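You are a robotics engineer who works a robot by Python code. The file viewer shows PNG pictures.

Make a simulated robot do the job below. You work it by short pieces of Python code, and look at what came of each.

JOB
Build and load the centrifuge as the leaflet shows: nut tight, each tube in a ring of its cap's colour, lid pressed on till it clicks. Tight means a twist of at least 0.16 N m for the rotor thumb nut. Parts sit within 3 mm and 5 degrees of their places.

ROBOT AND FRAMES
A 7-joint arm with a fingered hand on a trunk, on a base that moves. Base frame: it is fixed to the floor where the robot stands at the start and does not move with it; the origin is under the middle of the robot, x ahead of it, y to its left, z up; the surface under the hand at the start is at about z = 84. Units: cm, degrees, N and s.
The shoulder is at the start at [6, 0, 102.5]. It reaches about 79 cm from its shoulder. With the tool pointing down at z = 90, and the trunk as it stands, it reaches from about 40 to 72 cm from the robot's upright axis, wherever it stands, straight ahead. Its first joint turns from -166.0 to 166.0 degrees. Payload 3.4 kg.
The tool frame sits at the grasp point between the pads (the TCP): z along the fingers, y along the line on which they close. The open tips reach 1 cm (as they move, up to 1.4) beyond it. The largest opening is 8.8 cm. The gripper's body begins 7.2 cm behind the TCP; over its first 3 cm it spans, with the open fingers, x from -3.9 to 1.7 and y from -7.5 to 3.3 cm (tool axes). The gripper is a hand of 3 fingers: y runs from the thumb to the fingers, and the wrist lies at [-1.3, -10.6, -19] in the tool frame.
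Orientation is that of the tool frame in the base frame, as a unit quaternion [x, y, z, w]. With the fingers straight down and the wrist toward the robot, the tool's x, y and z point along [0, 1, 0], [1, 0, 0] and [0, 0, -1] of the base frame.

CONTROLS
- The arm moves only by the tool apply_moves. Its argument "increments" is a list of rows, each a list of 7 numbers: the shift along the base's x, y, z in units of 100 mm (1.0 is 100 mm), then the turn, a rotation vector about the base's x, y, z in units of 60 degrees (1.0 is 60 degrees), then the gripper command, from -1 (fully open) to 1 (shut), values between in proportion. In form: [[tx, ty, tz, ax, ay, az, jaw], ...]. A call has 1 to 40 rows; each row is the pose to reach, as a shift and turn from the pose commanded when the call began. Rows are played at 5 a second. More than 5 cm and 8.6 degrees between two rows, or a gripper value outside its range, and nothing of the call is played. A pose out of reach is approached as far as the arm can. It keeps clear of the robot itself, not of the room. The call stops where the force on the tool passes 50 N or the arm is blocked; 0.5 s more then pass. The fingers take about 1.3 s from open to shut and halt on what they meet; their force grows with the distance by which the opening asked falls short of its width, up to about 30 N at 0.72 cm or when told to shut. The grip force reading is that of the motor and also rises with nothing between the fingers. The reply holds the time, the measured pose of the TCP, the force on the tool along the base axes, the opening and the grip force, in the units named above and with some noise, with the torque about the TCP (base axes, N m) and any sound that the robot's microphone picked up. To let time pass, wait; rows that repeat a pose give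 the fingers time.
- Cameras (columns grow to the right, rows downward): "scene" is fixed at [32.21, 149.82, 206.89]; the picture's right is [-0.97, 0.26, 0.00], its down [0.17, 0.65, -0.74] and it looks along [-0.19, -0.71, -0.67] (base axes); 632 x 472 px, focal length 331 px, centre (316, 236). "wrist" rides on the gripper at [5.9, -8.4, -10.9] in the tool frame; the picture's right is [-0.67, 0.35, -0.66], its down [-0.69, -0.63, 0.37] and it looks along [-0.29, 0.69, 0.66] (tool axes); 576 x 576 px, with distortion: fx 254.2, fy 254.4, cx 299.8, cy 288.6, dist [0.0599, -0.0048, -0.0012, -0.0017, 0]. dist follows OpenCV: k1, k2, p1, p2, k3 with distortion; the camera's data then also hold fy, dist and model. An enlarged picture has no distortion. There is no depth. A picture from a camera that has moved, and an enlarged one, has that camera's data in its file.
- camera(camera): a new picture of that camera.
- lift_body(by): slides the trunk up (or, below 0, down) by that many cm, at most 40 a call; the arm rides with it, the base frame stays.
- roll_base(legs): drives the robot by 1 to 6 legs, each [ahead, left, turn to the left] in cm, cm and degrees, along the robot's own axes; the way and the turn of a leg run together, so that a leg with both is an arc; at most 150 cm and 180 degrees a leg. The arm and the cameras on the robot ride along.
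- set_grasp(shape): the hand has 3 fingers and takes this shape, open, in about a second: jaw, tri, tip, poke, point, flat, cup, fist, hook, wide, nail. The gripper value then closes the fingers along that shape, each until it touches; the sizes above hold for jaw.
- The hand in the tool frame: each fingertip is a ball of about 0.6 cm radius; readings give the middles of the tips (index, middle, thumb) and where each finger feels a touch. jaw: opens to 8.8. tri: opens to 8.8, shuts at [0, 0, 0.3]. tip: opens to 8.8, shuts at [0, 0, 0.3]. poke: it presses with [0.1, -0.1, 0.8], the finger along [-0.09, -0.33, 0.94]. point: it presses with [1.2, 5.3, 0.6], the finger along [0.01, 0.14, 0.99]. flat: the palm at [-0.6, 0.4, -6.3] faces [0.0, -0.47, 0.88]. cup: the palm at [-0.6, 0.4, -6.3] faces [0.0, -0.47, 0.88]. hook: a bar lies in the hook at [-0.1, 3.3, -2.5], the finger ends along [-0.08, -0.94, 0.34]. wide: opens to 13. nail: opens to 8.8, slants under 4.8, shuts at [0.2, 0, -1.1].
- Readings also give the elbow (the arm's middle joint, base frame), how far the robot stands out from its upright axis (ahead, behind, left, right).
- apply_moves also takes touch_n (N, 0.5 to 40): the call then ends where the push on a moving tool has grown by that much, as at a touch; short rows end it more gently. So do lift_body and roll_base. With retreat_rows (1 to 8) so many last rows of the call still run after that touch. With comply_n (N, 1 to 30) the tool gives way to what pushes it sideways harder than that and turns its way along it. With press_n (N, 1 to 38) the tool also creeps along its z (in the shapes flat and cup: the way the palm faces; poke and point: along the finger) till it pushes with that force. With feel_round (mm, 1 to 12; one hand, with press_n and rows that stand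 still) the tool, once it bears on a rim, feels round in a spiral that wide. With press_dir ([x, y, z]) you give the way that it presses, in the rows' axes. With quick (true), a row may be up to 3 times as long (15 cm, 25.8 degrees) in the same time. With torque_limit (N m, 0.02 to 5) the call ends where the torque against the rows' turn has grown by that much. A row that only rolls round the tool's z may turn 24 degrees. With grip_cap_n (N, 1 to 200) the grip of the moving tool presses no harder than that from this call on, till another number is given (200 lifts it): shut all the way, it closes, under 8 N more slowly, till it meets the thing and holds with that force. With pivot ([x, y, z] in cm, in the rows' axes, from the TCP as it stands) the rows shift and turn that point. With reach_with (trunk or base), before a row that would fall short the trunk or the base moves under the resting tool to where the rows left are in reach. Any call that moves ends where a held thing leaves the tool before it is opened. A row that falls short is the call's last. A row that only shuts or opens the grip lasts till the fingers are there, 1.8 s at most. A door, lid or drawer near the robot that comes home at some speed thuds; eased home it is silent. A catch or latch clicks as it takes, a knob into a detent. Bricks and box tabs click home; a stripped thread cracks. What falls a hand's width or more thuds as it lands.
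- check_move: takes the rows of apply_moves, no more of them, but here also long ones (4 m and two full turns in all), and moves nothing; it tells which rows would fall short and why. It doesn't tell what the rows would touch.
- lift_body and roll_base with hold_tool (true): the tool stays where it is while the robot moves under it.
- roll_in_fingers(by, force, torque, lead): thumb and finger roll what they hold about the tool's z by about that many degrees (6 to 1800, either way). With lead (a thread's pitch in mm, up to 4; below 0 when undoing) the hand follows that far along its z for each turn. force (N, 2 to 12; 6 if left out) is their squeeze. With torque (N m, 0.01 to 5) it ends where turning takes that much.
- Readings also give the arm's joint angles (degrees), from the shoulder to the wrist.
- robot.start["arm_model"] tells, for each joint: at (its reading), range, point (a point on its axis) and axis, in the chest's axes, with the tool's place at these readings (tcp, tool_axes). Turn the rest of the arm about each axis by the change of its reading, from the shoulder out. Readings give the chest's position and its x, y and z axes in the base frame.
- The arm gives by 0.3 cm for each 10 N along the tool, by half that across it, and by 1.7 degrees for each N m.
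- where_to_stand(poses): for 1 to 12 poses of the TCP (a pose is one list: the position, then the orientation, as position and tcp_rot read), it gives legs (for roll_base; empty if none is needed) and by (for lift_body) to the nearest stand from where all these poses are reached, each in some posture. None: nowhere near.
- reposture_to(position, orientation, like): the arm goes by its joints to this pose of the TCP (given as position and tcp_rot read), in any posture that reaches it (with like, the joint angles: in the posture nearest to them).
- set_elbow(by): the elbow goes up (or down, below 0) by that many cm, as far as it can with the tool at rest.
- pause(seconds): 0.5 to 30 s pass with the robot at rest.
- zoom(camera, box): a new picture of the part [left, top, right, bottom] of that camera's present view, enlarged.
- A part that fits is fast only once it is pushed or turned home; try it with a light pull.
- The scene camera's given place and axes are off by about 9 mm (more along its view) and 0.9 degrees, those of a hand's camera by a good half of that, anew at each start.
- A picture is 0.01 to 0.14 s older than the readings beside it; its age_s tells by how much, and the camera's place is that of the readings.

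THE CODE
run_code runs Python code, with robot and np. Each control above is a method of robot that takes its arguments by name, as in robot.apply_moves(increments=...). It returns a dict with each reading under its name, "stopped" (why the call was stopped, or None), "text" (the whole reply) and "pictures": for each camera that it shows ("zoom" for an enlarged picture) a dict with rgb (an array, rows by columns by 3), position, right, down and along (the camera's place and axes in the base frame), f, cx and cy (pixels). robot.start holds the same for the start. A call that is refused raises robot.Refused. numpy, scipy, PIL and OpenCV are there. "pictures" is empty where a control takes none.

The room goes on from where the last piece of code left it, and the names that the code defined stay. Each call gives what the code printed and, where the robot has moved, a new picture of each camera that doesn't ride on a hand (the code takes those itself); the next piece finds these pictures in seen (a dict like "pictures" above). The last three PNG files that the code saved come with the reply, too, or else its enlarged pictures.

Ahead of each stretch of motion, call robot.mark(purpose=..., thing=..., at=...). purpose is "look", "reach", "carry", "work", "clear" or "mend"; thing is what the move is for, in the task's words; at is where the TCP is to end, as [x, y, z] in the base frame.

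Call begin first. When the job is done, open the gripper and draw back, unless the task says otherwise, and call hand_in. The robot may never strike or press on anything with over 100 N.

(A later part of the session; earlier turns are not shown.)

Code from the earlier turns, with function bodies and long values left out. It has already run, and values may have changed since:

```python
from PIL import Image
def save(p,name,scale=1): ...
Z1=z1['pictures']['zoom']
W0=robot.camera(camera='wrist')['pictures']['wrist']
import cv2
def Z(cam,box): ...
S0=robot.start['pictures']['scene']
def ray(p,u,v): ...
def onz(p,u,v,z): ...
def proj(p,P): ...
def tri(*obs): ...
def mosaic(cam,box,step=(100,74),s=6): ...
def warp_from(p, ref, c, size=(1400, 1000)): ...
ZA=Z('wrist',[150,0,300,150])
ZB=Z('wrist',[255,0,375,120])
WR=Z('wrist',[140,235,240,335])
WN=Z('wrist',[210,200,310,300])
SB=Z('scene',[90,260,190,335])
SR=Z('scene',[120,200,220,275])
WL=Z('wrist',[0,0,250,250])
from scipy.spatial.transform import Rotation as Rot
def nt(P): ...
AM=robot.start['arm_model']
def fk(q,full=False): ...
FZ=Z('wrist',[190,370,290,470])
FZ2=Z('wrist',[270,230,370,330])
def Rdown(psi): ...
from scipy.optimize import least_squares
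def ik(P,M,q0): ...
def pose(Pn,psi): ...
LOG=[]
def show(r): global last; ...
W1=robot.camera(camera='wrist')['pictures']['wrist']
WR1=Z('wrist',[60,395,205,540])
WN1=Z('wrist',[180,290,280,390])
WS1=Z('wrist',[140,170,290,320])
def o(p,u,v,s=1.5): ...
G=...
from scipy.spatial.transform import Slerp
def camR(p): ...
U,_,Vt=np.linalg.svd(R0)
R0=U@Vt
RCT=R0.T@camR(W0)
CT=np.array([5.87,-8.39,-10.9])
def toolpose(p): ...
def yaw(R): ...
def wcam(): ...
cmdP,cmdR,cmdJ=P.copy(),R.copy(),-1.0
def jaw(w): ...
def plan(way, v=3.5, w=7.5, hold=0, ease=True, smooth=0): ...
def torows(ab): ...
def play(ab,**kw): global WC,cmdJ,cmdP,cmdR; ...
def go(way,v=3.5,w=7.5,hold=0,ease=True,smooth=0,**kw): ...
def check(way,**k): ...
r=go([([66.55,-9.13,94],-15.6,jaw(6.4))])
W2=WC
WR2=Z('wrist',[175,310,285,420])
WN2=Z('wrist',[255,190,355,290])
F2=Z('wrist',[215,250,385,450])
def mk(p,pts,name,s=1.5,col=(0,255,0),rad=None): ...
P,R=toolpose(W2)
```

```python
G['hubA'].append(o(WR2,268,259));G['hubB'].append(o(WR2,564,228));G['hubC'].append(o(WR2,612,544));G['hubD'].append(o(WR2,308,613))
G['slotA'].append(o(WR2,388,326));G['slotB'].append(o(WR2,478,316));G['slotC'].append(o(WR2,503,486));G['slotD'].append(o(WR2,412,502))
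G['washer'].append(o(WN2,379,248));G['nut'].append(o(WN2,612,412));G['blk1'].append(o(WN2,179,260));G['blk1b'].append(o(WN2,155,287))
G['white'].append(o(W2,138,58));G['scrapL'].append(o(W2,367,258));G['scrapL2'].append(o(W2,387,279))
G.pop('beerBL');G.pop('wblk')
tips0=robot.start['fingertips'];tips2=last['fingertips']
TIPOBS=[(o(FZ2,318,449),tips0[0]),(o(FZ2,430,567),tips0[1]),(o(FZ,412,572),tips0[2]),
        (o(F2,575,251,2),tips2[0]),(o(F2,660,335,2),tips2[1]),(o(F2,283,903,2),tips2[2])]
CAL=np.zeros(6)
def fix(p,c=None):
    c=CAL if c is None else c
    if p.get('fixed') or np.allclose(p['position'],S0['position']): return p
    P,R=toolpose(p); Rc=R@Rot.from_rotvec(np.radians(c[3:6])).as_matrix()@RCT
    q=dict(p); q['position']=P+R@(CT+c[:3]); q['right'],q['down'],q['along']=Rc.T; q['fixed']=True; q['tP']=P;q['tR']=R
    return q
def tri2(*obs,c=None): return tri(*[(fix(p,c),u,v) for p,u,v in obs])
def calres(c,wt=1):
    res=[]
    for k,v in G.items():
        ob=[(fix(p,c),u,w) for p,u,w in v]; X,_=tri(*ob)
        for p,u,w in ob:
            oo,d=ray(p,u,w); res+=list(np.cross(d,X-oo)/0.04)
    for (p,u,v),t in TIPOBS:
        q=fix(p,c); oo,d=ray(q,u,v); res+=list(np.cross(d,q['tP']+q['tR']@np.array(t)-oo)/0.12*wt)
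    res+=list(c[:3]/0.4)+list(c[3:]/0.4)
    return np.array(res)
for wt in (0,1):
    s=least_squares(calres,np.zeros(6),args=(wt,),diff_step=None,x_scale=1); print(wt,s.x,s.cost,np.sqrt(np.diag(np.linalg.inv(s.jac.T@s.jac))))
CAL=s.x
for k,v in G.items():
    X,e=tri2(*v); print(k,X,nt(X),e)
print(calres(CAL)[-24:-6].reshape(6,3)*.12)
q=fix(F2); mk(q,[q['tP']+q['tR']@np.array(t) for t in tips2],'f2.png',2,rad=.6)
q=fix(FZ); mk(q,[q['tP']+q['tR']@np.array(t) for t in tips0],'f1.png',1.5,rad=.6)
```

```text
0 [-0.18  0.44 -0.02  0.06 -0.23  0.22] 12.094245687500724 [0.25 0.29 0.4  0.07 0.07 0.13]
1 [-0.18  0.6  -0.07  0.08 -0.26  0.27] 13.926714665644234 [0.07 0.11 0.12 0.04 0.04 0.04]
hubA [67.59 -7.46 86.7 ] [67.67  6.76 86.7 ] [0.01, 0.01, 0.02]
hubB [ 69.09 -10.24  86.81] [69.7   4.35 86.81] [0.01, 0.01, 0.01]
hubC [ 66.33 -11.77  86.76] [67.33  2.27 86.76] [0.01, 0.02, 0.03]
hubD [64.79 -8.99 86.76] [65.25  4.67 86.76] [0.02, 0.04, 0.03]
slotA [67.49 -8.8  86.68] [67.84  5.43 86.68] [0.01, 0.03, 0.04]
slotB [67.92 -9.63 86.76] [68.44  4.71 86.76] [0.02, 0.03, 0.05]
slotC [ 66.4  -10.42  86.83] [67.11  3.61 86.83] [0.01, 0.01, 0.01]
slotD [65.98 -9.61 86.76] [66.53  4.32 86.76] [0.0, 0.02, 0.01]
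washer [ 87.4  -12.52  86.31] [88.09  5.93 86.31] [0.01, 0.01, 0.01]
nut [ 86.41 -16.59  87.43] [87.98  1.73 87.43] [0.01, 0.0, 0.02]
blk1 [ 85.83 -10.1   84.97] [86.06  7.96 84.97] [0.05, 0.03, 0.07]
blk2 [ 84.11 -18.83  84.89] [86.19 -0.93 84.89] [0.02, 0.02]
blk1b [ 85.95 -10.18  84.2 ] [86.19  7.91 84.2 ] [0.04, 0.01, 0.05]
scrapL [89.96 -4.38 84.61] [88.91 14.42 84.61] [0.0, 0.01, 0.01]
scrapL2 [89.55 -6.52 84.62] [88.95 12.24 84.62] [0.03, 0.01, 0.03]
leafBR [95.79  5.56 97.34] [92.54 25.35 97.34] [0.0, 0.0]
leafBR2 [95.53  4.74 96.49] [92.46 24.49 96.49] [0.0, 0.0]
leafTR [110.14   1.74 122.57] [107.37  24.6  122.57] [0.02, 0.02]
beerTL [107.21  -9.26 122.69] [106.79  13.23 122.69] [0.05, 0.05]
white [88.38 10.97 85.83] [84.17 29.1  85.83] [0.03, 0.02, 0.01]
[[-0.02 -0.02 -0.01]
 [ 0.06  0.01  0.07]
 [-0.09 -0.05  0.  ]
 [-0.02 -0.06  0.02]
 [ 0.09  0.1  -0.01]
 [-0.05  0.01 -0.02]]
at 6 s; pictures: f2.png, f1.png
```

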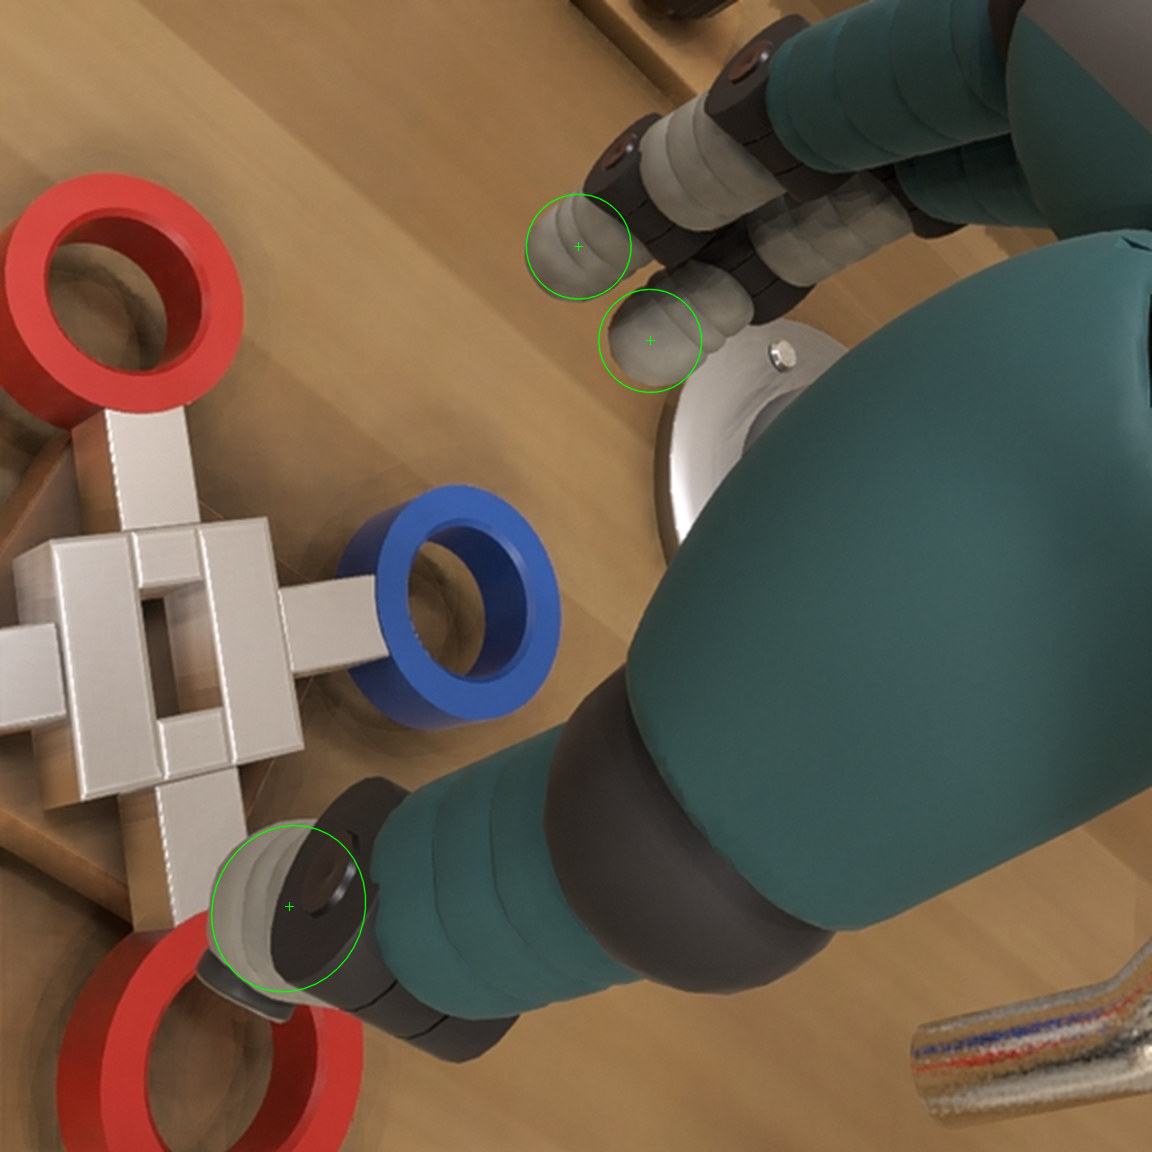

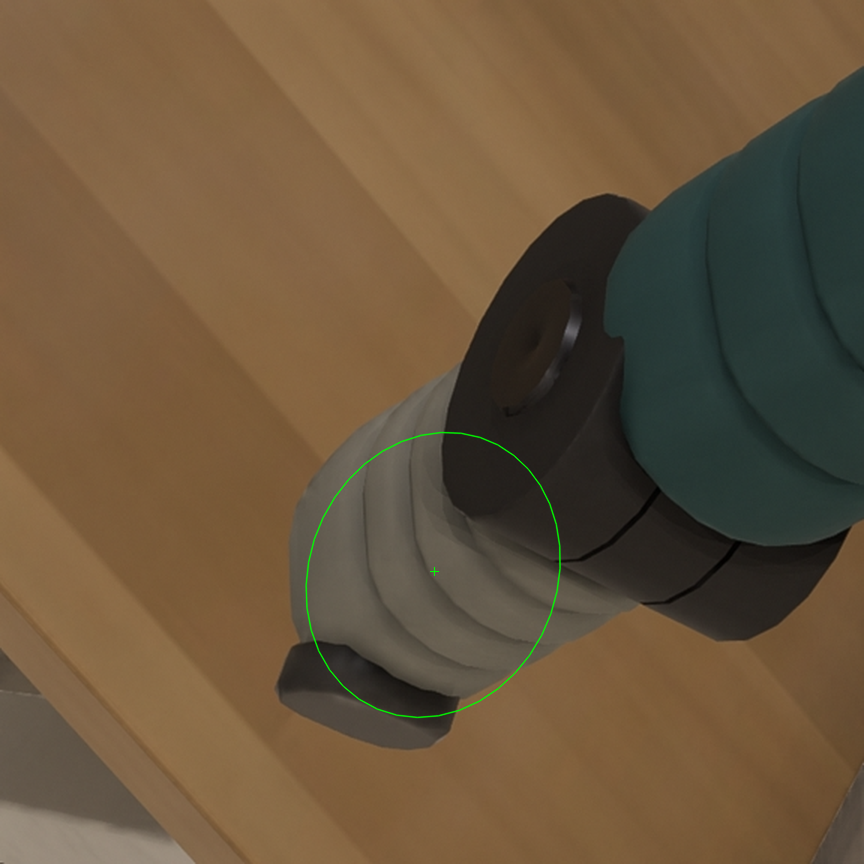

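```python
def onz2(p,u,v,z,s=1.5): return onz(fix(p),(u+.5)/s,(v+.5)/s,z)
def zat(p,u,v,xy,s=1.5):
    oo,d=ray(fix(p),(u+.5)/s,(v+.5)/s); t=(np.array(xy[:2])-oo[:2])@d[:2]/(d[:2]@d[:2]); X=oo+t*d; return X[2],np.linalg.norm(X[:2]-np.array(xy[:2]))
print('hub bottom A',zat(WR2,220,286,[67.59,-7.46]),'D',zat(WR2,259,627,[64.79,-8.99]))
HUB=np.array([66.95,-9.615,86.75])
Rg=Rdown(-16.2)
for name,(u,v) in dict(left1=(125,385),left2=(292,122),near1=(100,568),near2=(375,745),far1=(470,205),far2=(625,315),r1=(625,445),r2=(535,630)).items():
    print(name,Rg.T@(onz2(WR2,u,v,85.4)-HUB))
for name,(u,v) in dict(a1=(345,83),a2=(449,79),a3=(365,246),a4=(470,236)).items():
    print(name,Rdown(28.8).T@(onz2(WR2,u,v,86.65)-HUB))
def fitcircle(Ps):
    Ps=np.array(Ps)[:,:2]; A=np.c_[2*Ps,np.ones(len(Ps))]; s=np.linalg.lstsq(A,(Ps**2).sum(1),rcond=None)[0]; r=np.sqrt(s[2]+s[0]**2+s[1]**2)
    return s[:2],r,np.std(np.linalg.norm(Ps-s[:2],axis=1))
for z in (86.7,86.9):
  c,r_,e=fitcircle([onz2(F2,u,v,z,2) for u,v in [(105,173),(243,300),(145,412),(5,280)]]); print(z,'ring out',c,r_,e,np.linalg.norm(c-HUB[:2]))
  c,r_,e=fitcircle([onz2(WR1,u,v,z) for u,v in [(515,61),(585,135),(472,240),(403,168)]]); print(z,'ring out',c,r_,e,np.linalg.norm(c-HUB[:2]))
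  c,r_,e=fitcircle([onz2(F2,u,v,z,2) for u,v in [(115,217),(202,300),(135,376),(50,285)]]); print(z,'ring in',c,r_,e)
print('washer',fitcircle([onz2(WN2,u,v,86.31) for u,v in [(341,168),(447,287),(415,331),(308,207),(400,196),(345,289)]]))
print('nut',fitcircle([onz2(WN2,u,v,87.43) for u,v in [(575,330),(675,457),(646,497),(546,367),(640,366),(580,455)]]))
print('washer hole',fitcircle([onz2(WN1,u,v,86.31) for u,v in [(372,366),(388,348),(408,366),(390,385)]]))
print('nut hole',fitcircle([onz2(WN1,u,v,87.43) for u,v in [(542,479),(555,464),(569,479),(555,494)]]))
```

```text
hub bottom A (np.float64(85.5752524001218), np.float64(0.030360316308081538)) D (np.float64(85.65903866535515), np.float64(0.032463816122057794))
left1 [ 2.31 -1.22  1.35]
left2 [2.66 1.88 1.35]
near1 [ 1.45 -2.6   1.35]
near2 [-1.72 -2.4   1.35]
far1 [0.58 2.5  1.35]
far2 [-1.64  2.73  1.35]
r1 [-2.43  1.55  1.35]
r2 [-2.58 -0.62  1.35]
a1 [0.55 3.27 0.1 ]
a2 [-0.61  3.27  0.1 ]
a3 [0.56 1.63 0.1 ]
a4 [-0.58  1.62  0.1 ]
86.7 ring out [71.35 -7.21] 1.8008349412399727 0.005274679901427543 5.010787223778924
86.7 ring out [71.34 -7.22] 1.7947076455202353 0.007400701997902724 5.002998170608654
86.7 ring in [71.25 -7.21] 1.172301354502876 0.020060904057085018
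86.9 ring out [71.23 -7.15] 1.7813536118819717 0.005217618716051453 4.939382551015946
86.9 ring out [71.32 -7.18] 1.786429519127685 0.007366566105807334 5.006400036002611
86.9 ring in [71.14 -7.15] 1.159619465525085 0.01984388634480602
washer (array([ 87.42, -12.53]), np.float64(1.400156428969698), np.float64(0.011656925507491676))
nut (array([ 86.46, -16.61]), np.float64(1.4564514051570574), np.float64(0.03372781527497994))
washer hole (array([ 87.4 , -12.54]), np.float64(0.414303404565857), np.float64(0.006311520667656797))
nut hole (array([ 86.42, -16.6 ]), np.float64(0.33164007170687815), np.float64(0.0035145549073565246))
at 6 s; pictures: none, as the robot has not moved
```

```python
cmdP=np.array([66.56,-9.12,94.15])
psi=-13.6; Rg=Rdown(psi)
Pg=HUB-Rg@np.array([-0.07,0.2,0]); Pg[2]=86.72
robot.mark(purpose='reach',thing='rotor',at=[float(x) for x in Pg])
r=go([(Pg+[0,0,3],psi,jaw(5.8)),(Pg,psi,jaw(5.6))],v=1.6)
F3=Z('wrist',[215,250,385,420]); q=fix(F3); mk(q,[q['tP']+q['tR']@np.array(t) for t in last['fingertips']],'f3.png',2,rad=.6)
print([q['tP']+q['tR']@np.array(t) for t in last['fingertips']])
```

```text
{'stopped': None, 'time_s': 7.7, 'position': [66.88, -9.63, 86.6], 'tcp_rot': [0.787, 0.617, -0.001, -0.001], 'ft_force': [0.2, -0.2, 0.1], 'torque': [0.02, 0.0, -0.01], 'grip_width': 5.64, 'gripper_force': 0.1, 'fingertips': [[0.5, 3.43, 0.28], [-0.93, 3.43, 0.26], [-0.02, -3.43, 0.31]], 'joint angles': [34.2, 17.8, -6.3, 120.1, 65.7, 26.2, -94.7]}
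{"joints allow a turn about the tool's z of": [30.0, -170.0]}
cam-tool [66.69 -9.47 86.5 ] yaw -13.83 tilt [-0.11  0.14] cmd [66.77 -9.5  86.72] -13.60
[array([70.14, -9.8 , 86.21]), array([ 69.8 , -11.19,  86.23]), array([63.36, -8.67, 86.2 ])]
at 8 s; pictures: scene, f3.png
```

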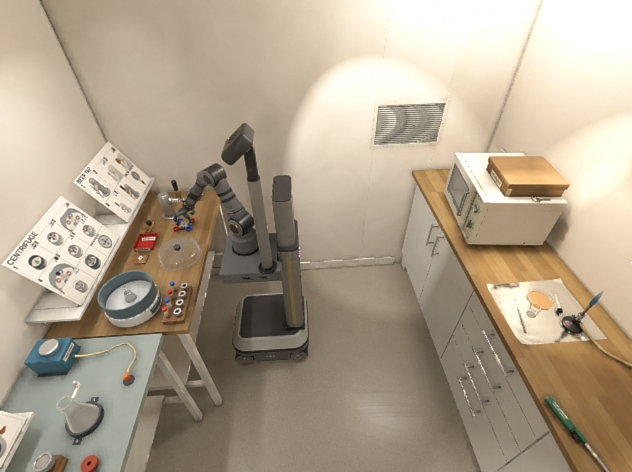

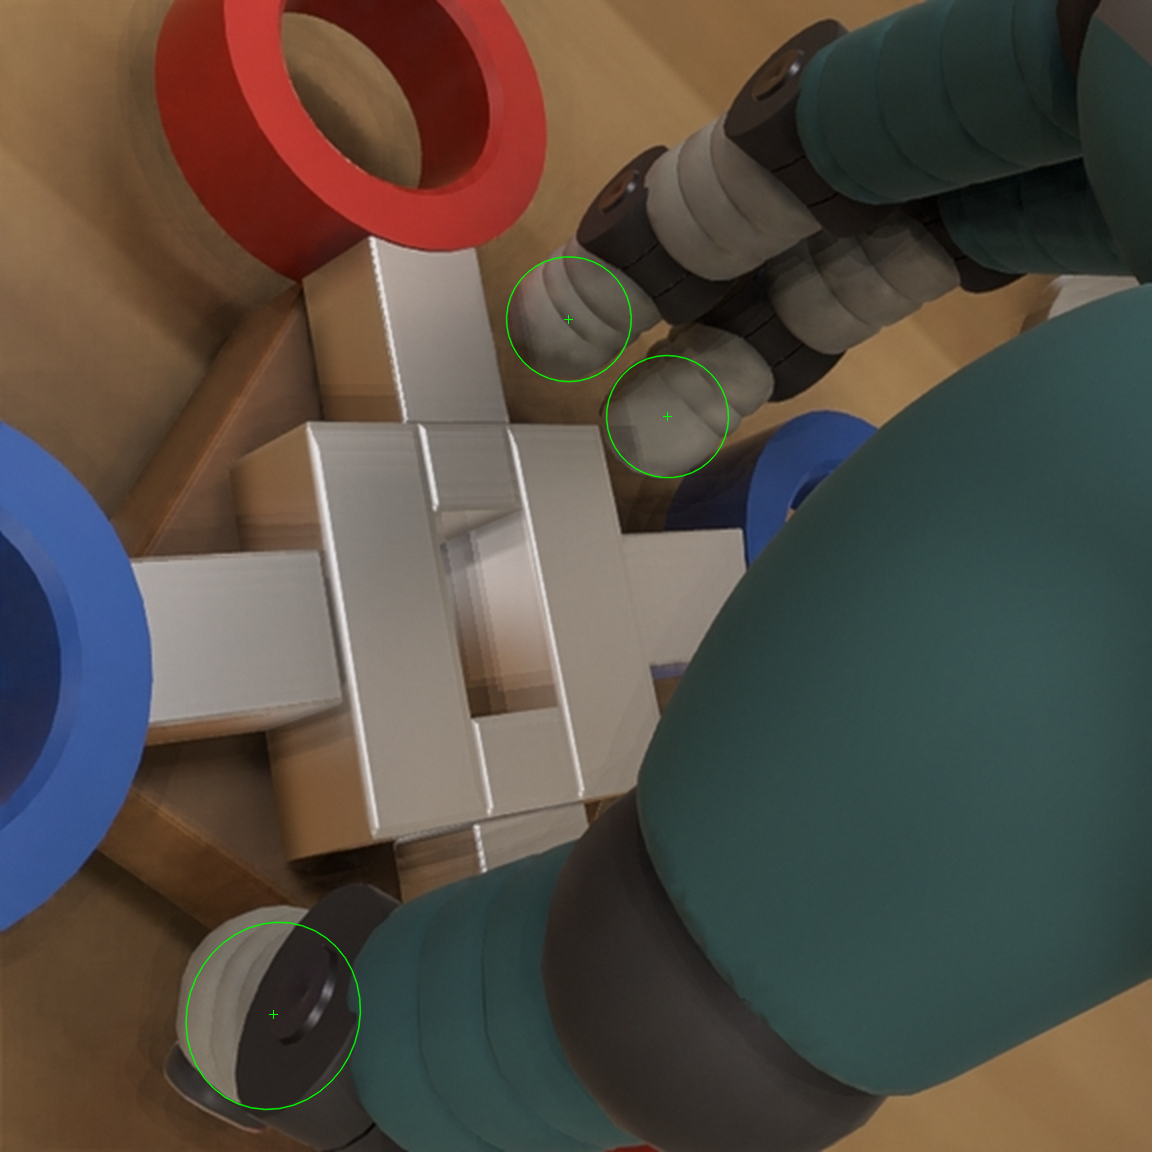

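```python
for k,(u,v) in dict(hubA=(307,422),hubB=(599,425),hubD=(373,840)).items():
    X,_=tri2(*G[k]); print(k,onz2(F3,u,v,86.75,2),X,proj(fix(F3),X)*2,(u,v))
robot.mark(purpose='reach',thing='rotor',at=[float(x) for x in Pg])
r=go([(None,None,1.0)],hold=1,grip_cap_n=14); print(r['text'])
F4=Z('wrist',[215,250,385,420]); q=fix(F4); mk(q,[q['tP']+q['tR']@np.array(t) for t in last['fingertips']],'f4.png',2,rad=.6)
```

```text
hubA [67.31 -7.25 86.75] [67.59 -7.46 86.7 ] [[335.3  407.05]] (307, 422)
hubB [ 68.84 -10.02  86.75] [ 69.09 -10.24  86.81] [[625.69 412.62]] (599, 425)
hubD [64.55 -8.77 86.75] [64.79 -8.99 86.76] [[406.39 819.43]] (373, 840)
{'stopped': None, 'time_s': 9.2, 'position': [66.88, -9.62, 86.56], 'tcp_rot': [0.787, 0.617, -0.001, -0.001], 'ft_force': [0.4, 0.2, -0.6], 'torque': [0.05, -0.01, 0.01], 'grip_width': 3.58, 'gripper_force': 9.8, 'fingertips': [[0.48, 2.27, 0.26], [-0.91, 2.26, 0.34], [0.0, -2.46, 0.21]], 'joint angles': [34.2, 17.8, -6.3, 120.2, 65.8, 26.1, -94.8]}
{'mean force': [0.1, -0.09, -0.14], 'touch': [[0.51, 2.04, 0.31], [-0.91, 1.96, 0.2], [0.04, -2.13, 0.2]], "joints allow a turn about the tool's z of": [30.0, -170.0]}
cam-tool [66.69 -9.46 86.46] yaw -13.82 tilt [-0.13  0.12] cmd [66.77 -9.5  86.72] -13.60
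time_s: 9.2
position: [66.88, -9.62, 86.56]
tcp_rot: [0.787, 0.617, -0.001, -0.001]
ft_force: [0.4, 0.2, -0.6]
mean force: [0.1, -0.09, -0.14]
torque: [0.05, -0.01, 0.01]
grip_width: 3.58
gripper_force: 9.8
shape: jaw
fingertips: [[0.48, 2.27, 0.26], [-0.91, 2.26, 0.34], [0.0, -2.46, 0.21]]
touch: [[0.51, 2.04, 0.31], [-0.91, 1.96, 0.2], [0.04, -2.13, 0.2]]
joint angles: [34.2, 17.8, -6.3, 120.2, 65.8, 26.1, -94.8]
elbow: [42.65, 10.6, 126.38]
joints allow a turn about the tool's z of: [30.0, -170.0]
trunk travel left (down, up): [-49.8, 9.2]
robot x, y, heading: [29.08, 20.24, -12.1]
stands out: [48.3, 25.3, 25.2, 28.0]
chest position: [29.15, 20.27, 102.49]
chest axes: [[0.9778, -0.2095, 0.0003], [0.2095, 0.9778, -0.0001], [-0.0003, 0.0002, 1.0]]
at 9 s; pictures: scene, f4.png
```

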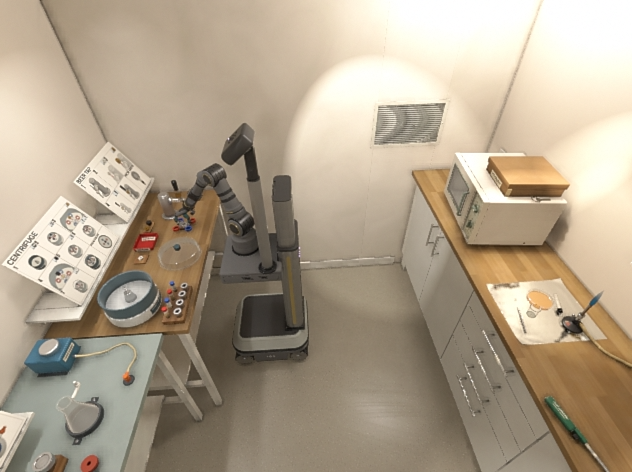

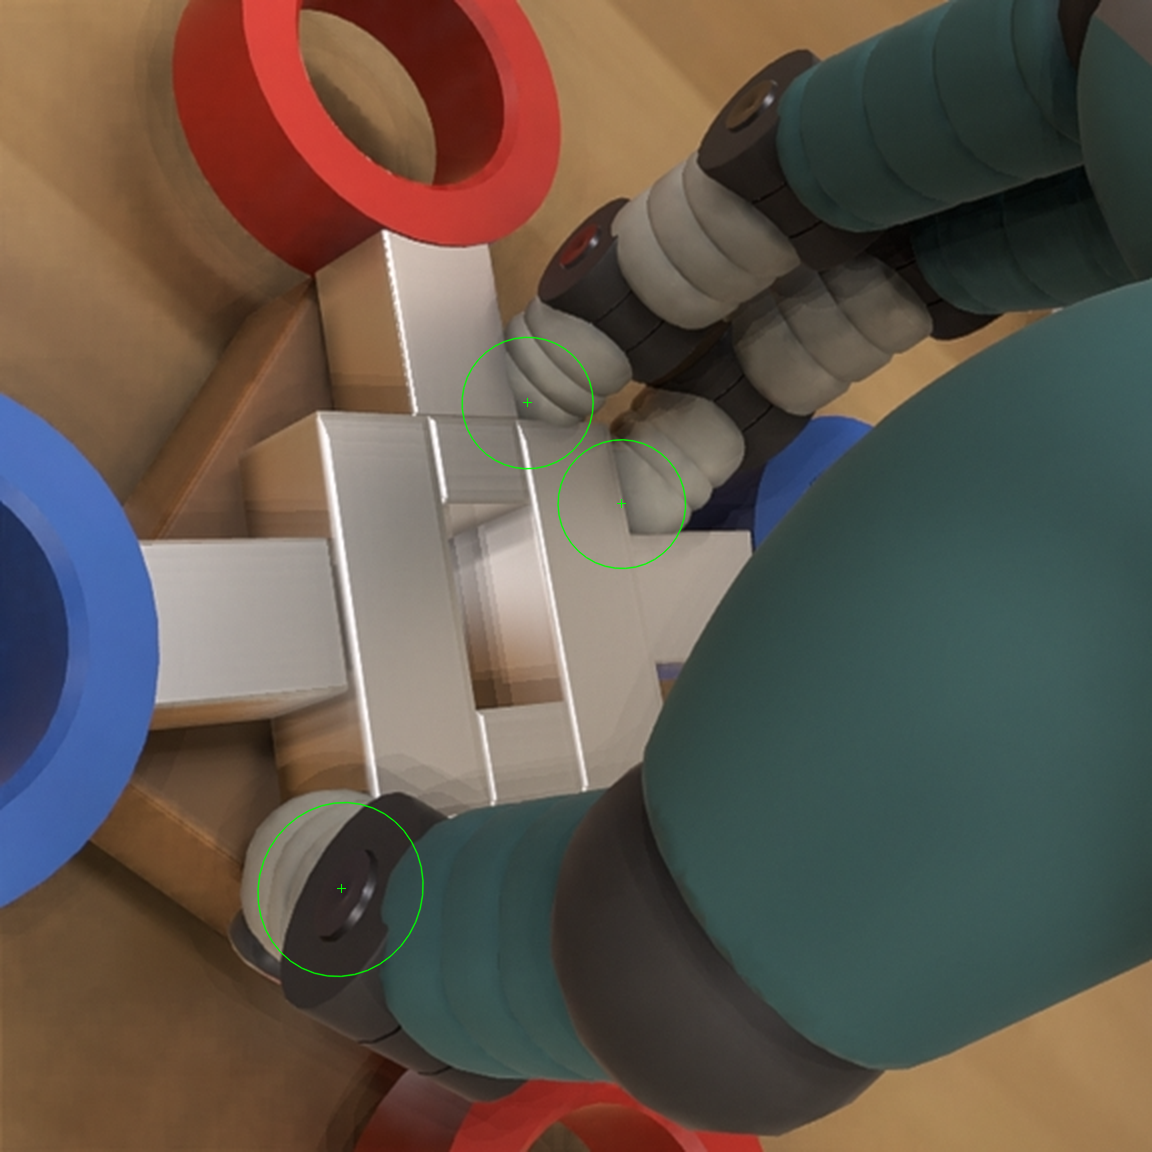

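```python
G['hubA'].append(o(F3,307,422,2));G['hubB'].append(o(F3,599,425,2));G['hubD'].append(o(F3,373,840,2))
G['slotD'].append(o(F3,471,717,2));G['slotC'].append(o(F3,562,706,2))
POSR={}
def key(p): return tuple(np.round(p['position'],2))
POSR[key(W0)]=robot.start; POSR[key(W1)]=LOG[0]; POSR[key(W2)]=LOG[1]; POSR[key(F3)]=LOG[2]; POSR[key(F4)]=LOG[3]
for p in (W0,W1,W2,F3,F4):
    L=POSR[key(p)]; P,M=fk(L['joint angles']); C=np.array(L['chest axes']).T; Pf=C@P+L['chest position']
    Pc,Rc=toolpose(p); Rq=Rot.from_quat(L['tcp_rot']).as_matrix()
    print('pos',np.array(L['position']),'cam-pos',Pc-L['position'],'fk-pos',Pf-L['position'],'rot cam-q',np.degrees(Rot.from_matrix(Rc@Rq.T).as_rotvec()),'rot fk-cam',np.degrees(Rot.from_matrix(C@M@Rc.T).as_rotvec()))
ALPHA=0
def fix(p,c=None):
    c=CAL if c is None else c
    if p.get('fixed') or np.allclose(p['position'],S0['position']): return p
    P,R=toolpose(p)
    if key(p) in POSR: P=(1-ALPHA)*P+ALPHA*np.array(POSR[key(p)]['position'])
    Rc=R@Rot.from_rotvec(np.radians(c[3:6])).as_matrix()@RCT
    q=dict(p); q['position']=P+R@(CT+c[:3]); q['right'],q['down'],q['along']=Rc.T; q['fixed']=True; q['tP']=P;q['tR']=R
    return q
for ALPHA in (0,.5,1):
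    s=least_squares(calres,np.zeros(6),args=(1,)); print(ALPHA,s.x,s.cost)
```

```text
pos [ 48.24 -15.15 119.11] cam-pos [ 0.11  0.06 -0.04] fk-pos [ 0.1  -0.06  0.08] rot cam-q [-0.02  0.01 -0.  ] rot fk-cam [-0.01 -0.11 -0.  ]
pos [ 73.38  -4.6  118.99] cam-pos [-0.12 -0.12  0.12] fk-pos [-0.16 -0.16  0.13] rot cam-q [-0.05  0.04 -0.06] rot fk-cam [ 0.01 -0.   -0.05]
pos [66.56 -9.09 94.11] cam-pos [ 0.01 -0.02  0.09] fk-pos [ 0.   -0.1   0.04] rot cam-q [-0.13 -0.02  0.08] rot fk-cam [ 0.05 -0.08 -0.12]
pos [66.88 -9.63 86.6 ] cam-pos [-0.19  0.16 -0.1 ] fk-pos [-0.05  0.08 -0.03] rot cam-q [ 0.12 -0.05 -0.02] rot fk-cam [ 0.04 -0.04  0.1 ]
pos [66.88 -9.62 86.56] cam-pos [-0.19  0.16 -0.1 ] fk-pos [-0.08  0.08 -0.04] rot cam-q [ 0.1  -0.04 -0.01] rot fk-cam [ 0.04 -0.    0.03]
0 [-0.15  0.5  -0.2   0.15 -0.21  0.25] 64.82918870798392
0.5 [-0.23  0.65 -0.01  0.14 -0.37  0.15] 20.849944014309767
1 [-0.31  0.81  0.19  0.12 -0.54  0.06] 34.577621602916565
at 9 s; pictures: none, as the robot has not moved
```

```python
def estpose(p):
    P,R=toolpose(p)
    if key(p) in POSR:
        L=POSR[key(p)]; Pk,M=fk(L['joint angles']); C=np.array(L['chest axes']).T; Pf=C@Pk+L['chest position']
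        Rq=Rot.from_quat(L['tcp_rot']).as_matrix()
        P=.38*P+.38*np.array(L['position'])+.24*Pf
        R=Rot.from_matrix(np.array([R,Rq,C@M])).mean([.4,.35,.25]).as_matrix()
    return P,R
_ec={}
def fix(p,c=None):
    c=CAL if c is None else c
    if p.get('fixed'): return p
    if np.allclose(p['position'],S0['position']): return sfix(p)
    k=key(p)
    if k not in _ec: _ec[k]=estpose(p)
    P,R=_ec[k]
    Rc=R@Rot.from_rotvec(np.radians(c[3:6])).as_matrix()@RCT
    q=dict(p); q['position']=P+R@(CT+c[:3]); q['right'],q['down'],q['along']=Rc.T; q['fixed']=True; q['tP']=P;q['tR']=R
    return q
s=least_squares(calres,np.zeros(6),args=(1,)); print(s.x,s.cost); CAL=s.x
PT={k:tri2(*v)[0] for k,v in G.items()}
for k in ('hubA','hubB','hubC','hubD','washer','nut','blk1','blk1b'): print(k,PT[k],tri2(*G[k])[1])
SCAL=np.zeros(6)
def sfix(p,c=None):
    c=SCAL if c is None else c
    q=dict(p); Rc=Rot.from_rotvec(np.radians(c[3:6])).as_matrix()@camR(p); q['position']=np.array(p['position'])+c[:3]; q['right'],q['down'],q['along']=Rc.T; q['fixed']=True; return q
hub=(PT['hubA']+PT['hubB']+PT['hubC']+PT['hubD'])/4
SOBS=[(o(SR,338,353,2),PT['washer']),(o(SR,361,275,2),PT['nut']),(o(SR,262,727,2),PT['white']),(o(SR,808,301,2),hub),
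      (o(Z1,432,174,1),PT['leafBR2']),(o(Z1,222,20,1),PT['leafTR']),(o(SR,383,405,2),PT['blk1']),(o(SR,438,278,2),PT['blk2'])]
for ang,uv in [(28.8,(709,350)),(208.8,(911,250)),(118.8,(866,349)),(298.8,(757,251))]:
    SOBS.append((o(SR,*uv,2),hub+5*np.array([np.cos(np.radians(ang)),np.sin(np.radians(ang)),0])))
def sres(c):
    res=[]
    for (p,u,v),X in SOBS:
        oo,d=ray(sfix(p,c),u,v); res+=list(np.cross(d,X-oo)/0.1)
    return np.r_[res,c[:3]/0.7,c[3:]/0.6]
s=least_squares(sres,np.zeros(6)); SCAL=s.x; print(SCAL,s.cost); print((s.fun[:-6]*.1).reshape(-1,3))
TZ=84.1
base=[(260,765),(340,833),(440,849),(560,828),(700,768),(820,672),(890,565)]
c,r_,e=fitcircle([onz2(SB,u,v,TZ,2) for u,v in base[1:]]); print('base bottom',c,r_,e)
rim=[(98,480),(135,375),(250,250),(400,168),(590,131),(720,165),(786,280),(740,420),(620,528),(450,612),(310,635),(170,606)]
for z in (93,94,95,96,97): print(z,fitcircle([onz2(SB,u,v,z,2) for u,v in rim]))
for nm,(u,v) in dict(studtop=(438,348),studbase=(461,388),conetop=(473,405),conebot=(520,480)).items(): print(nm,zat(SB,u,v,c,2))
print('knob',tri2(o(WL,276,511),o(SR,716,581,2)))
```

```text
[-0.19  0.57 -0.1   0.17 -0.34  0.08] 18.142156803106918
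hubA [67.57 -7.48 86.55] [0.02, 0.01, 0.03, 0.03]
hubB [ 69.08 -10.26  86.64] [0.0, 0.02, 0.05, 0.04]
hubC [ 66.31 -11.82  86.65] [0.02, 0.02, 0.03]
hubD [64.76 -9.04 86.6 ] [0.04, 0.05, 0.01, 0.05]
washer [ 87.41 -12.48  86.22] [0.02, 0.02, 0.01]
nut [ 86.44 -16.57  87.34] [0.02, 0.02, 0.02]
blk1 [ 85.83 -10.07  84.88] [0.06, 0.02, 0.07]
blk1b [ 85.95 -10.15  84.11] [0.05, 0.01, 0.05]
[ 0.21  0.08 -0.04 -0.36 -0.67 -0.81] 15.117207263024254
[[ 0.01  0.02 -0.02]
 [-0.05 -0.   -0.02]
 [ 0.02  0.08 -0.08]
 [ 0.03  0.07 -0.08]
 [-0.35 -0.05 -0.13]
 [ 0.13 -0.03  0.18]
 [-0.09 -0.04  0.01]
 [-0.02 -0.01  0.01]
 [ 0.1  -0.03  0.07]
 [ 0.05 -0.01  0.02]
 [ 0.12 -0.01  0.05]
 [ 0.04  0.01 -0.  ]]
base bottom [88.23 40.56] 11.412524562968443 0.03081479016454111
93 (array([89.32, 38.17]), np.float64(11.089636990090844), np.float64(0.05854699291823026))
94 (array([88.82, 39.15]), np.float64(10.992232027203212), np.float64(0.058032749965324315))
95 (array([88.32, 40.13]), np.float64(10.894827064314981), np.float64(0.05751850701242222))
96 (array([87.82, 41.11]), np.float64(10.797422101426578), np.float64(0.05700426405951894))
97 (array([87.32, 42.09]), np.float64(10.70001713853851), np.float64(0.05649002110661315))
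studtop (np.float64(96.52906770791822), np.float64(0.11544883945983263))
studbase (np.float64(94.4201089240677), np.float64(0.06089730948486116))
conetop (np.float64(93.46222785052755), np.float64(0.09369909874471115))
conebot (np.float64(89.26721662173816), np.float64(0.08855531607599093))
knob (array([68.99, 13.81, 91.27]), [0.04, 0.04])
at 9 s; pictures: none, as the robot has not moved
```

```python
def play(ab,**kw):
    global cmdP,cmdR,cmdJ,WC,curP,curR
    r=robot.apply_moves(increments=torows(ab),**kw)
    cmdP,cmdR,cmdJ=ab[-1][0].copy(),ab[-1][1].copy(),ab[-1][2]
    after(r)
    if r['stopped'] or 'press_n' in kw: cmdP=curP.copy()
    return r
def after(r):
    global WC,curP,curR
    show(r)
    WC=wcam(); POSR[key(WC)]=LOG[-1]; _ec.pop(key(WC),None); q=fix(WC); curP,curR=q['tP'],q['tR']
    print('est',curP,'yaw %.2f'%yaw(curR),'tilt',np.degrees(curR[:2,2]),'| cmd',cmdP,'%.2f'%yaw(cmdR))
    t=r['text'].split('time_s')[0]
    if t: print(t[:800])
q=fix(F4); print(q['tP'])
def intool(p,u,v,zt,s=1.5):
    q=fix(p); oo,d=ray(q,(u+.5)/s,(v+.5)/s); oo=q['tR'].T@(oo-q['tP']); d=q['tR'].T@d; return oo+d*(zt-oo[2])/d[2]
zt=q['tP'][2]-86.6; print('zt',zt)
for k,(u,v) in dict(hubA=(317,411),hubB=(609,424),slotD=(477,710),slotC=(568,701)).items(): print(k,intool(F4,u,v,zt,2))
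cmdP=np.array([66.78,-9.53,86.6])
B=np.array([88.2,40.5,0]); RB=Rdown(35.5)
PA=B-RB@np.array([5.5,2.5,0]); PA[2]=102.5
way=[(cmdP+[0,0,5],None,None),(cmdP+[1.5,4,12],-8,None),(PA*[1,1,0]+[-3,-9,103],28,None),(PA,35.5,None)]
print(PA); check(way,smooth=1)
```

```text
[66.79 -9.54 86.51]
zt -0.08803780458958954
hubA [ 2.23  0.31 -0.09]
hubB [-0.2   2.46 -0.09]
slotD [-0.25 -0.76 -0.09]
slotC [-0.99 -0.11 -0.09]
[ 89.36  34.57 102.5 ]
every row is in reach
fingertips at the last pose, as now bent (base frame): [[90.9, 36.3, 102.2], [91.8, 35.1, 102.2], [87.3, 33.1, 102.3]]
at 9 s; pictures: scene
```

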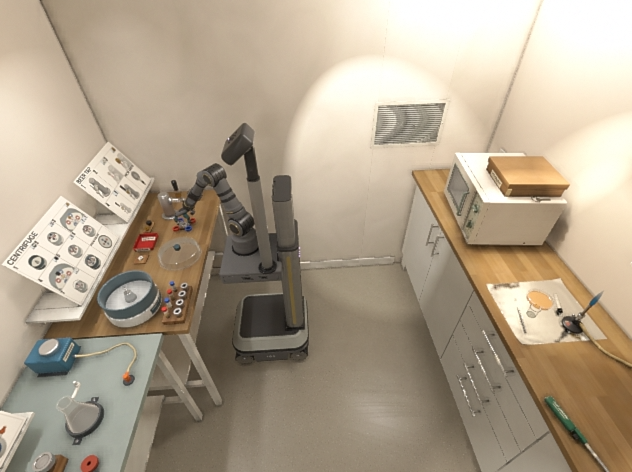

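```python
PA=B-RB@np.array([4.5,4.8,0]); PA[2]=102.3
robot.mark(purpose='carry',thing='rotor',at=[88.2,40.5,94.6])
way=[(cmdP+[0,0,5],None,None),(cmdP+[1.5,4,12],-8,None),(PA*[1,1,0]+[-4.5,-10,103],26,None),(PA,35.5,None)]
r=go(way,smooth=1,v=3.5)
W5=WC; save(W5,'w5.png',1.5)
def ZP(P,half=50,cam='wrist'):
    uv=proj(fix(WC if cam=='wrist' else S0),P)[0]; W,H=(576,576) if cam=='wrist' else (632,472)
    l=int(np.clip(uv[0]-half,0,W-2*half)); t=int(np.clip(uv[1]-half,0,H-2*half))
    return Z(cam,[l,t,l+2*half,t+2*half])
K5=ZP([88.2,40.5,94.5]); save(K5,'k5.png',1.5)
F5=Z('wrist',[215,250,385,420]); save(F5,'f5.png',2)
```

```text
{'stopped': None, 'time_s': 14.0, 'position': [86.98, 34.02, 102.24], 'tcp_rot': [0.458, 0.889, -0.001, 0.0], 'ft_force': [0.0, -0.6, -0.8], 'torque': [0.01, -0.03, -0.02], 'grip_width': 2.98, 'gripper_force': 13.7, 'fingertips': [[0.51, 2.08, 0.3], [-0.97, 2.02, 0.3], [-0.01, -2.28, 0.16]], 'joint angles': [-10.7, 24.5, 15.4, 79.1, 11.9, 43.9, -30.9]}
{'touch': [[0.56, 1.89, 0.3], [-0.92, 1.57, 0.27], [0.13, -2.02, 0.2]], "joints allow a turn about the tool's z of": [110.0, -50.0]}
est [ 86.93  34.01 102.27] yaw 35.49 tilt [-0.1  -0.14] | cmd [ 86.91  34.05 102.3 ] 35.50
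at 14 s; pictures: scene, w5.png, k5.png, f5.png
```

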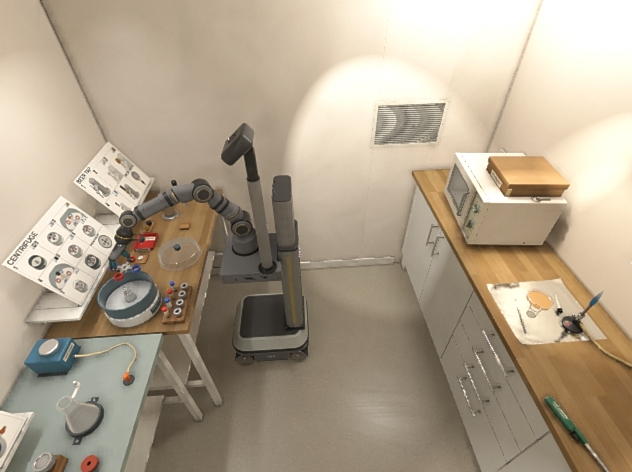

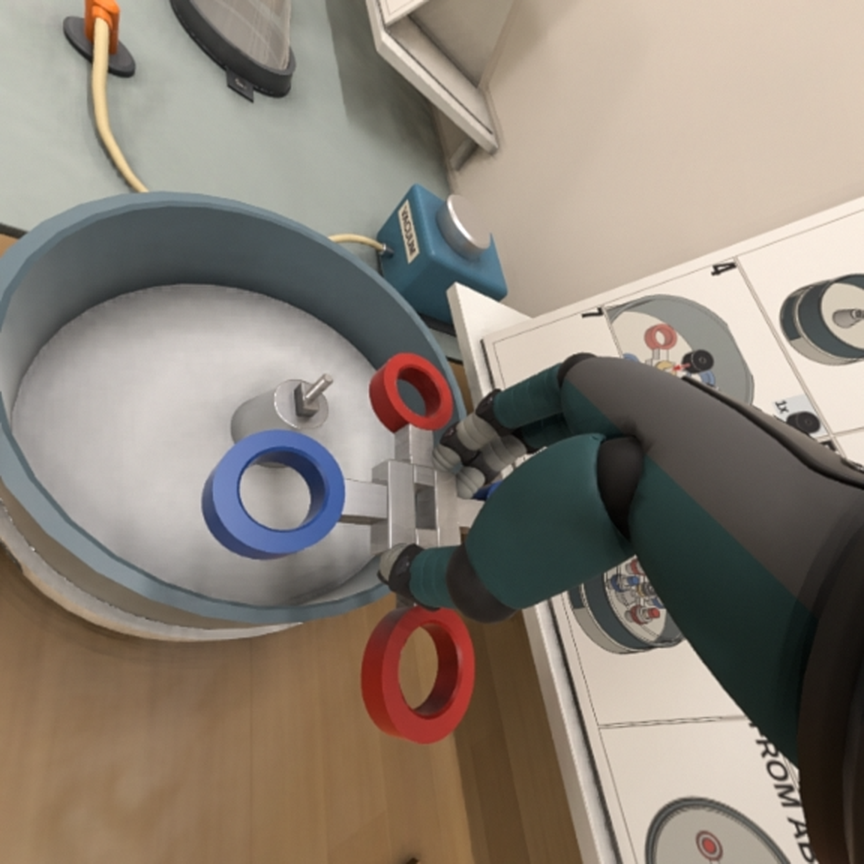

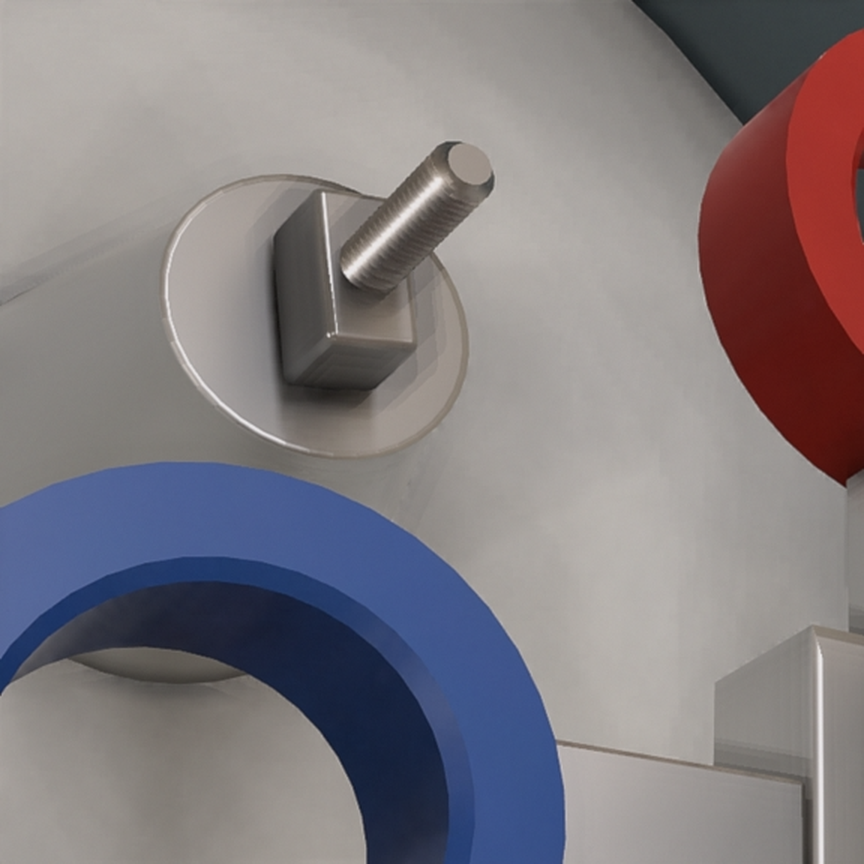

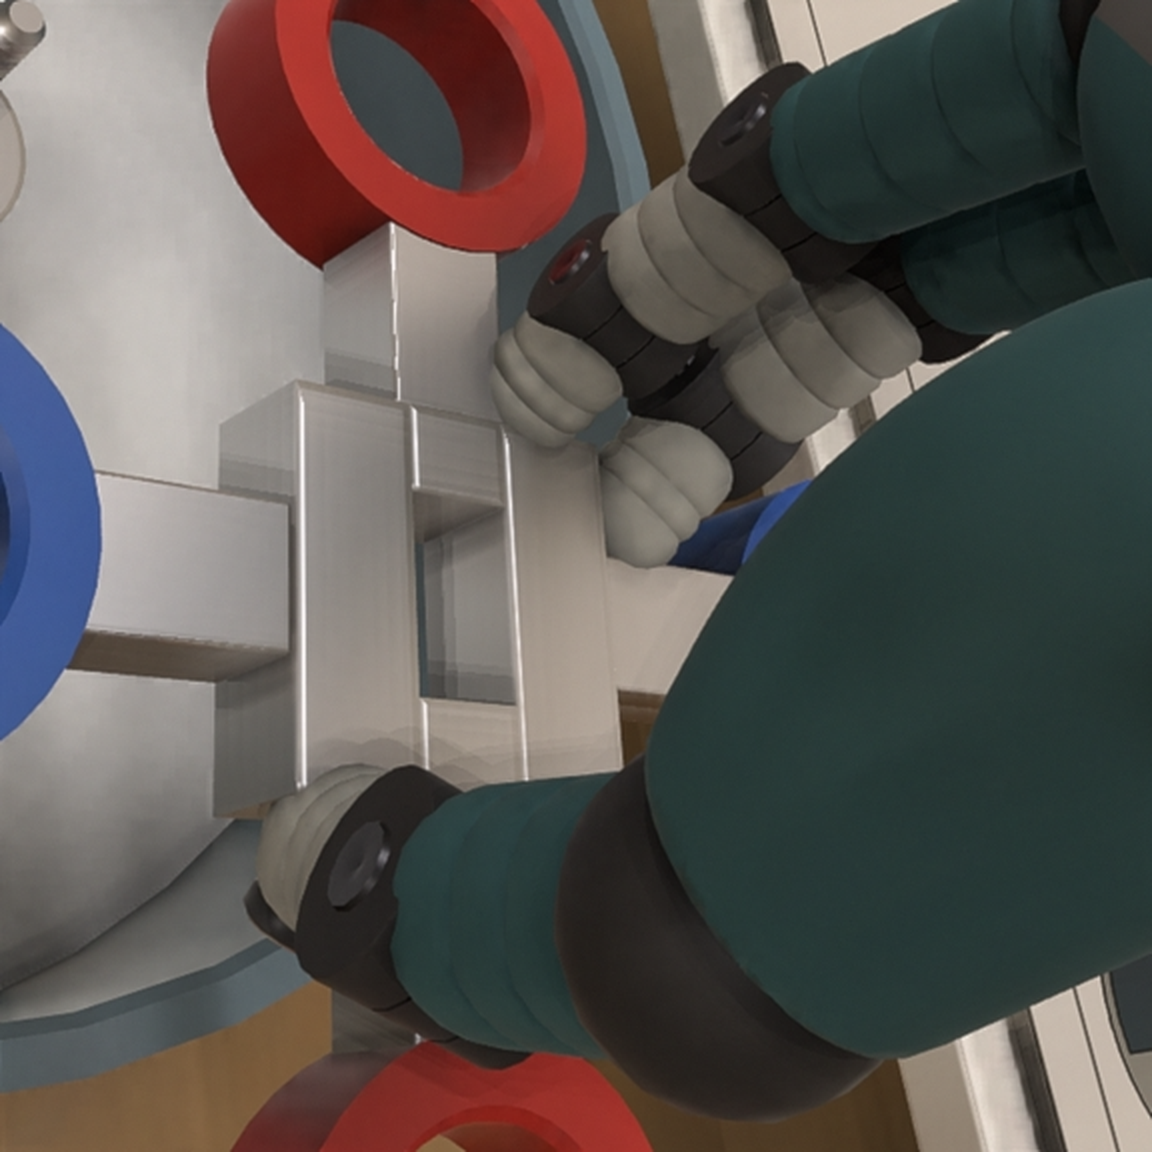

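```python
from scipy.ndimage import map_coordinates, gaussian_filter
def circ(c,r,n=72,a0=0,a1=360):
    t=np.radians(np.linspace(a0,a1,n,endpoint=(a1-a0)%360!=0)); return np.array(c,float)+r*np.c_[np.cos(t),np.sin(t),0*t], np.c_[-np.sin(t),np.cos(t),0*t]
def seg(a,b,n=12):
    a=np.array(a,float);b=np.array(b,float); s=np.linspace(.1,.9,n)[:,None]; return a+s*(b-a), np.tile((b-a)/np.linalg.norm(b-a),(n,1))
def smooth_img(p):
    if '_g' not in p: p['_g']=gaussian_filter(np.asarray(p['rgb'],float),(1,1,0))
    return p['_g']
def edges(p,X,Tn,rng,minmag=3):
    g=smooth_img(p); uv=proj(p,X); t=proj(p,X+.01*Tn)-uv; t/=np.linalg.norm(t,axis=1)[:,None]; n=np.c_[-t[:,1],t[:,0]]
    s=np.arange(-rng-1,rng+1.01,.25); S=uv[:,None]+s[None,:,None]*n[:,None]
    I=0
    for k in (-1.5,0,1.5):
        Q=S+k*t[:,None]; I=I+np.stack([map_coordinates(g[...,c],[Q[...,1]-.5,Q[...,0]-.5],order=1,mode='nearest') for c in range(3)],-1)/3
    D=np.linalg.norm(I[:,8:]-I[:,:-8],axis=2)/2; ss=s[4:-4]
    j=(D*np.exp(-.5*(ss/(1.2*rng))**2)).argmax(1); mag=D[np.arange(len(j)),j]
    ok=(mag>minmag)&(j>0)&(j<len(ss)-1)&(uv[:,0]>3)&(uv[:,1]>3)&(uv[:,0]<g.shape[1]-3)&(uv[:,1]<g.shape[0]-3)
    return uv+ss[j][:,None]*n,n,ok
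def efit(model,x0,rngs=(10,5,3,2),prior=None,verbose=True,minmag=3):
    # model(x) -> list of (picture, points, tangents)
    x=np.array(x0,float)
    for rg in rngs:
        ob=[edges(p,X,Tn,rg,minmag) for p,X,Tn in model(x)]
        def f(x):
            r=[((proj(p,X)-e)*n).sum(1)[ok] for (p,X,Tn),(e,n,ok) in zip(model(x),ob)]
            if prior: r.append(np.array(prior(x)))
            return np.concatenate(r)
        s=least_squares(f,x,loss='cauchy',f_scale=max(.6,rg/4)); x=s.x
    if verbose: print('fit',np.array2string(x,precision=3),'n',len(s.fun),'med',round(float(np.median(np.abs(s.fun))),2))
    return x
def draw(items,p,name=None,s=1.5):
    im=np.array(Image.fromarray(p['rgb']).resize((int(p['rgb'].shape[1]*s),int(p['rgb'].shape[0]*s)),Image.LANCZOS))
    for it in items:
        X=it[1] if isinstance(it,tuple) else it
        if isinstance(it,tuple) and it[0] is not p: continue
        for uv in proj(p,X)*s-.5:
            if abs(uv).max()<5000: cv2.circle(im,(int(uv[0]*16),int(uv[1]*16)),18,(0,255,0),-1,cv2.LINE_AA,4)
    if name: Image.fromarray(im).save(name)
    return im
def pose6(x): return np.array(x[:3]),Rot.from_euler('xyz',x[3:6],degrees=True).as_matrix()
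# rotor frame: x along red axis, z up, origin = hub top centre
hw=1.59
RP={'hubA':(hw,hw,0),'hubB':(hw,-hw,0),'slotA':(.87,.46,0),'slotB':(.87,-.46,0),'slotC':(-.87,-.46,0),'slotD':(-.87,.46,0),'blue':(0,5,0),'redA':(5,0,0),'redB':(-5,0,0)}
ob=dict(hubA=o(F5,297,381,2),hubB=o(F5,598,452,2),slotA=o(F5,412,488,2),slotB=o(F5,506,508,2),slotC=o(F5,517,704,2),slotD=o(F5,421,698,2),blue=o(W5,282,488),redA=o(W5,416,391),redB=o(W5,432,667))
def f(x):
    t,R=pose6(x); return np.concatenate([(proj(fix(p),t+R@np.array(RP[k]))[0]-(u,v))*254/p['f'] for k,(p,u,v) in ob.items()])
s=least_squares(f,[*curP,0,0,70]); print(s.x,s.fun); xr=s.x
RA5=fix(Z('wrist',[120,225,320,425])); RB5=fix(Z('wrist',[205,370,345,510]))
def rotor_model(pics):
    def m(x):
        t,R=pose6(x); out=[]
        for p,rings in pics:
            for c in rings:
                for r_ in (1.8,x[6]):
                    X,Tn=circ(c,r_,60); out.append((p,X@R.T+t,Tn@R.T))
        return out
    return m
m=rotor_model([(RA5,[(0,5,0),(5,0,0)]),(RB5,[(-5,0,0)])])
xr=efit(m,[*xr,1.25],rngs=(6,4,3,2))
t,R=pose6(xr); ex=[np.array([t+R@np.array(v) for v in RP.values()])]
draw(m(xr)+ex,RA5,'a.png',2); draw(m(xr)+ex,RB5,'b.png',1.5)
print('in tool',curR.T@(t-curP),'tilt',np.degrees(R[:2,2]))
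```

```text
[ 86.67  34.24 102.38  -3.01   1.94  67.94] [-1.29  0.13 -0.19 -0.99 -0.25 -0.05 -0.72 -0.67 -0.29  0.75 -0.22  0.39  0.49 -0.15  1.66  0.4   0.72  0.11]
fit [ 86.723  34.232 102.346  -0.741   0.303  68.457   1.266] n 339 med 0.1
in tool [ 0.3  -0.05 -0.08] tilt [-0.58  0.55]
at 14 s; pictures: a.png, b.png
```

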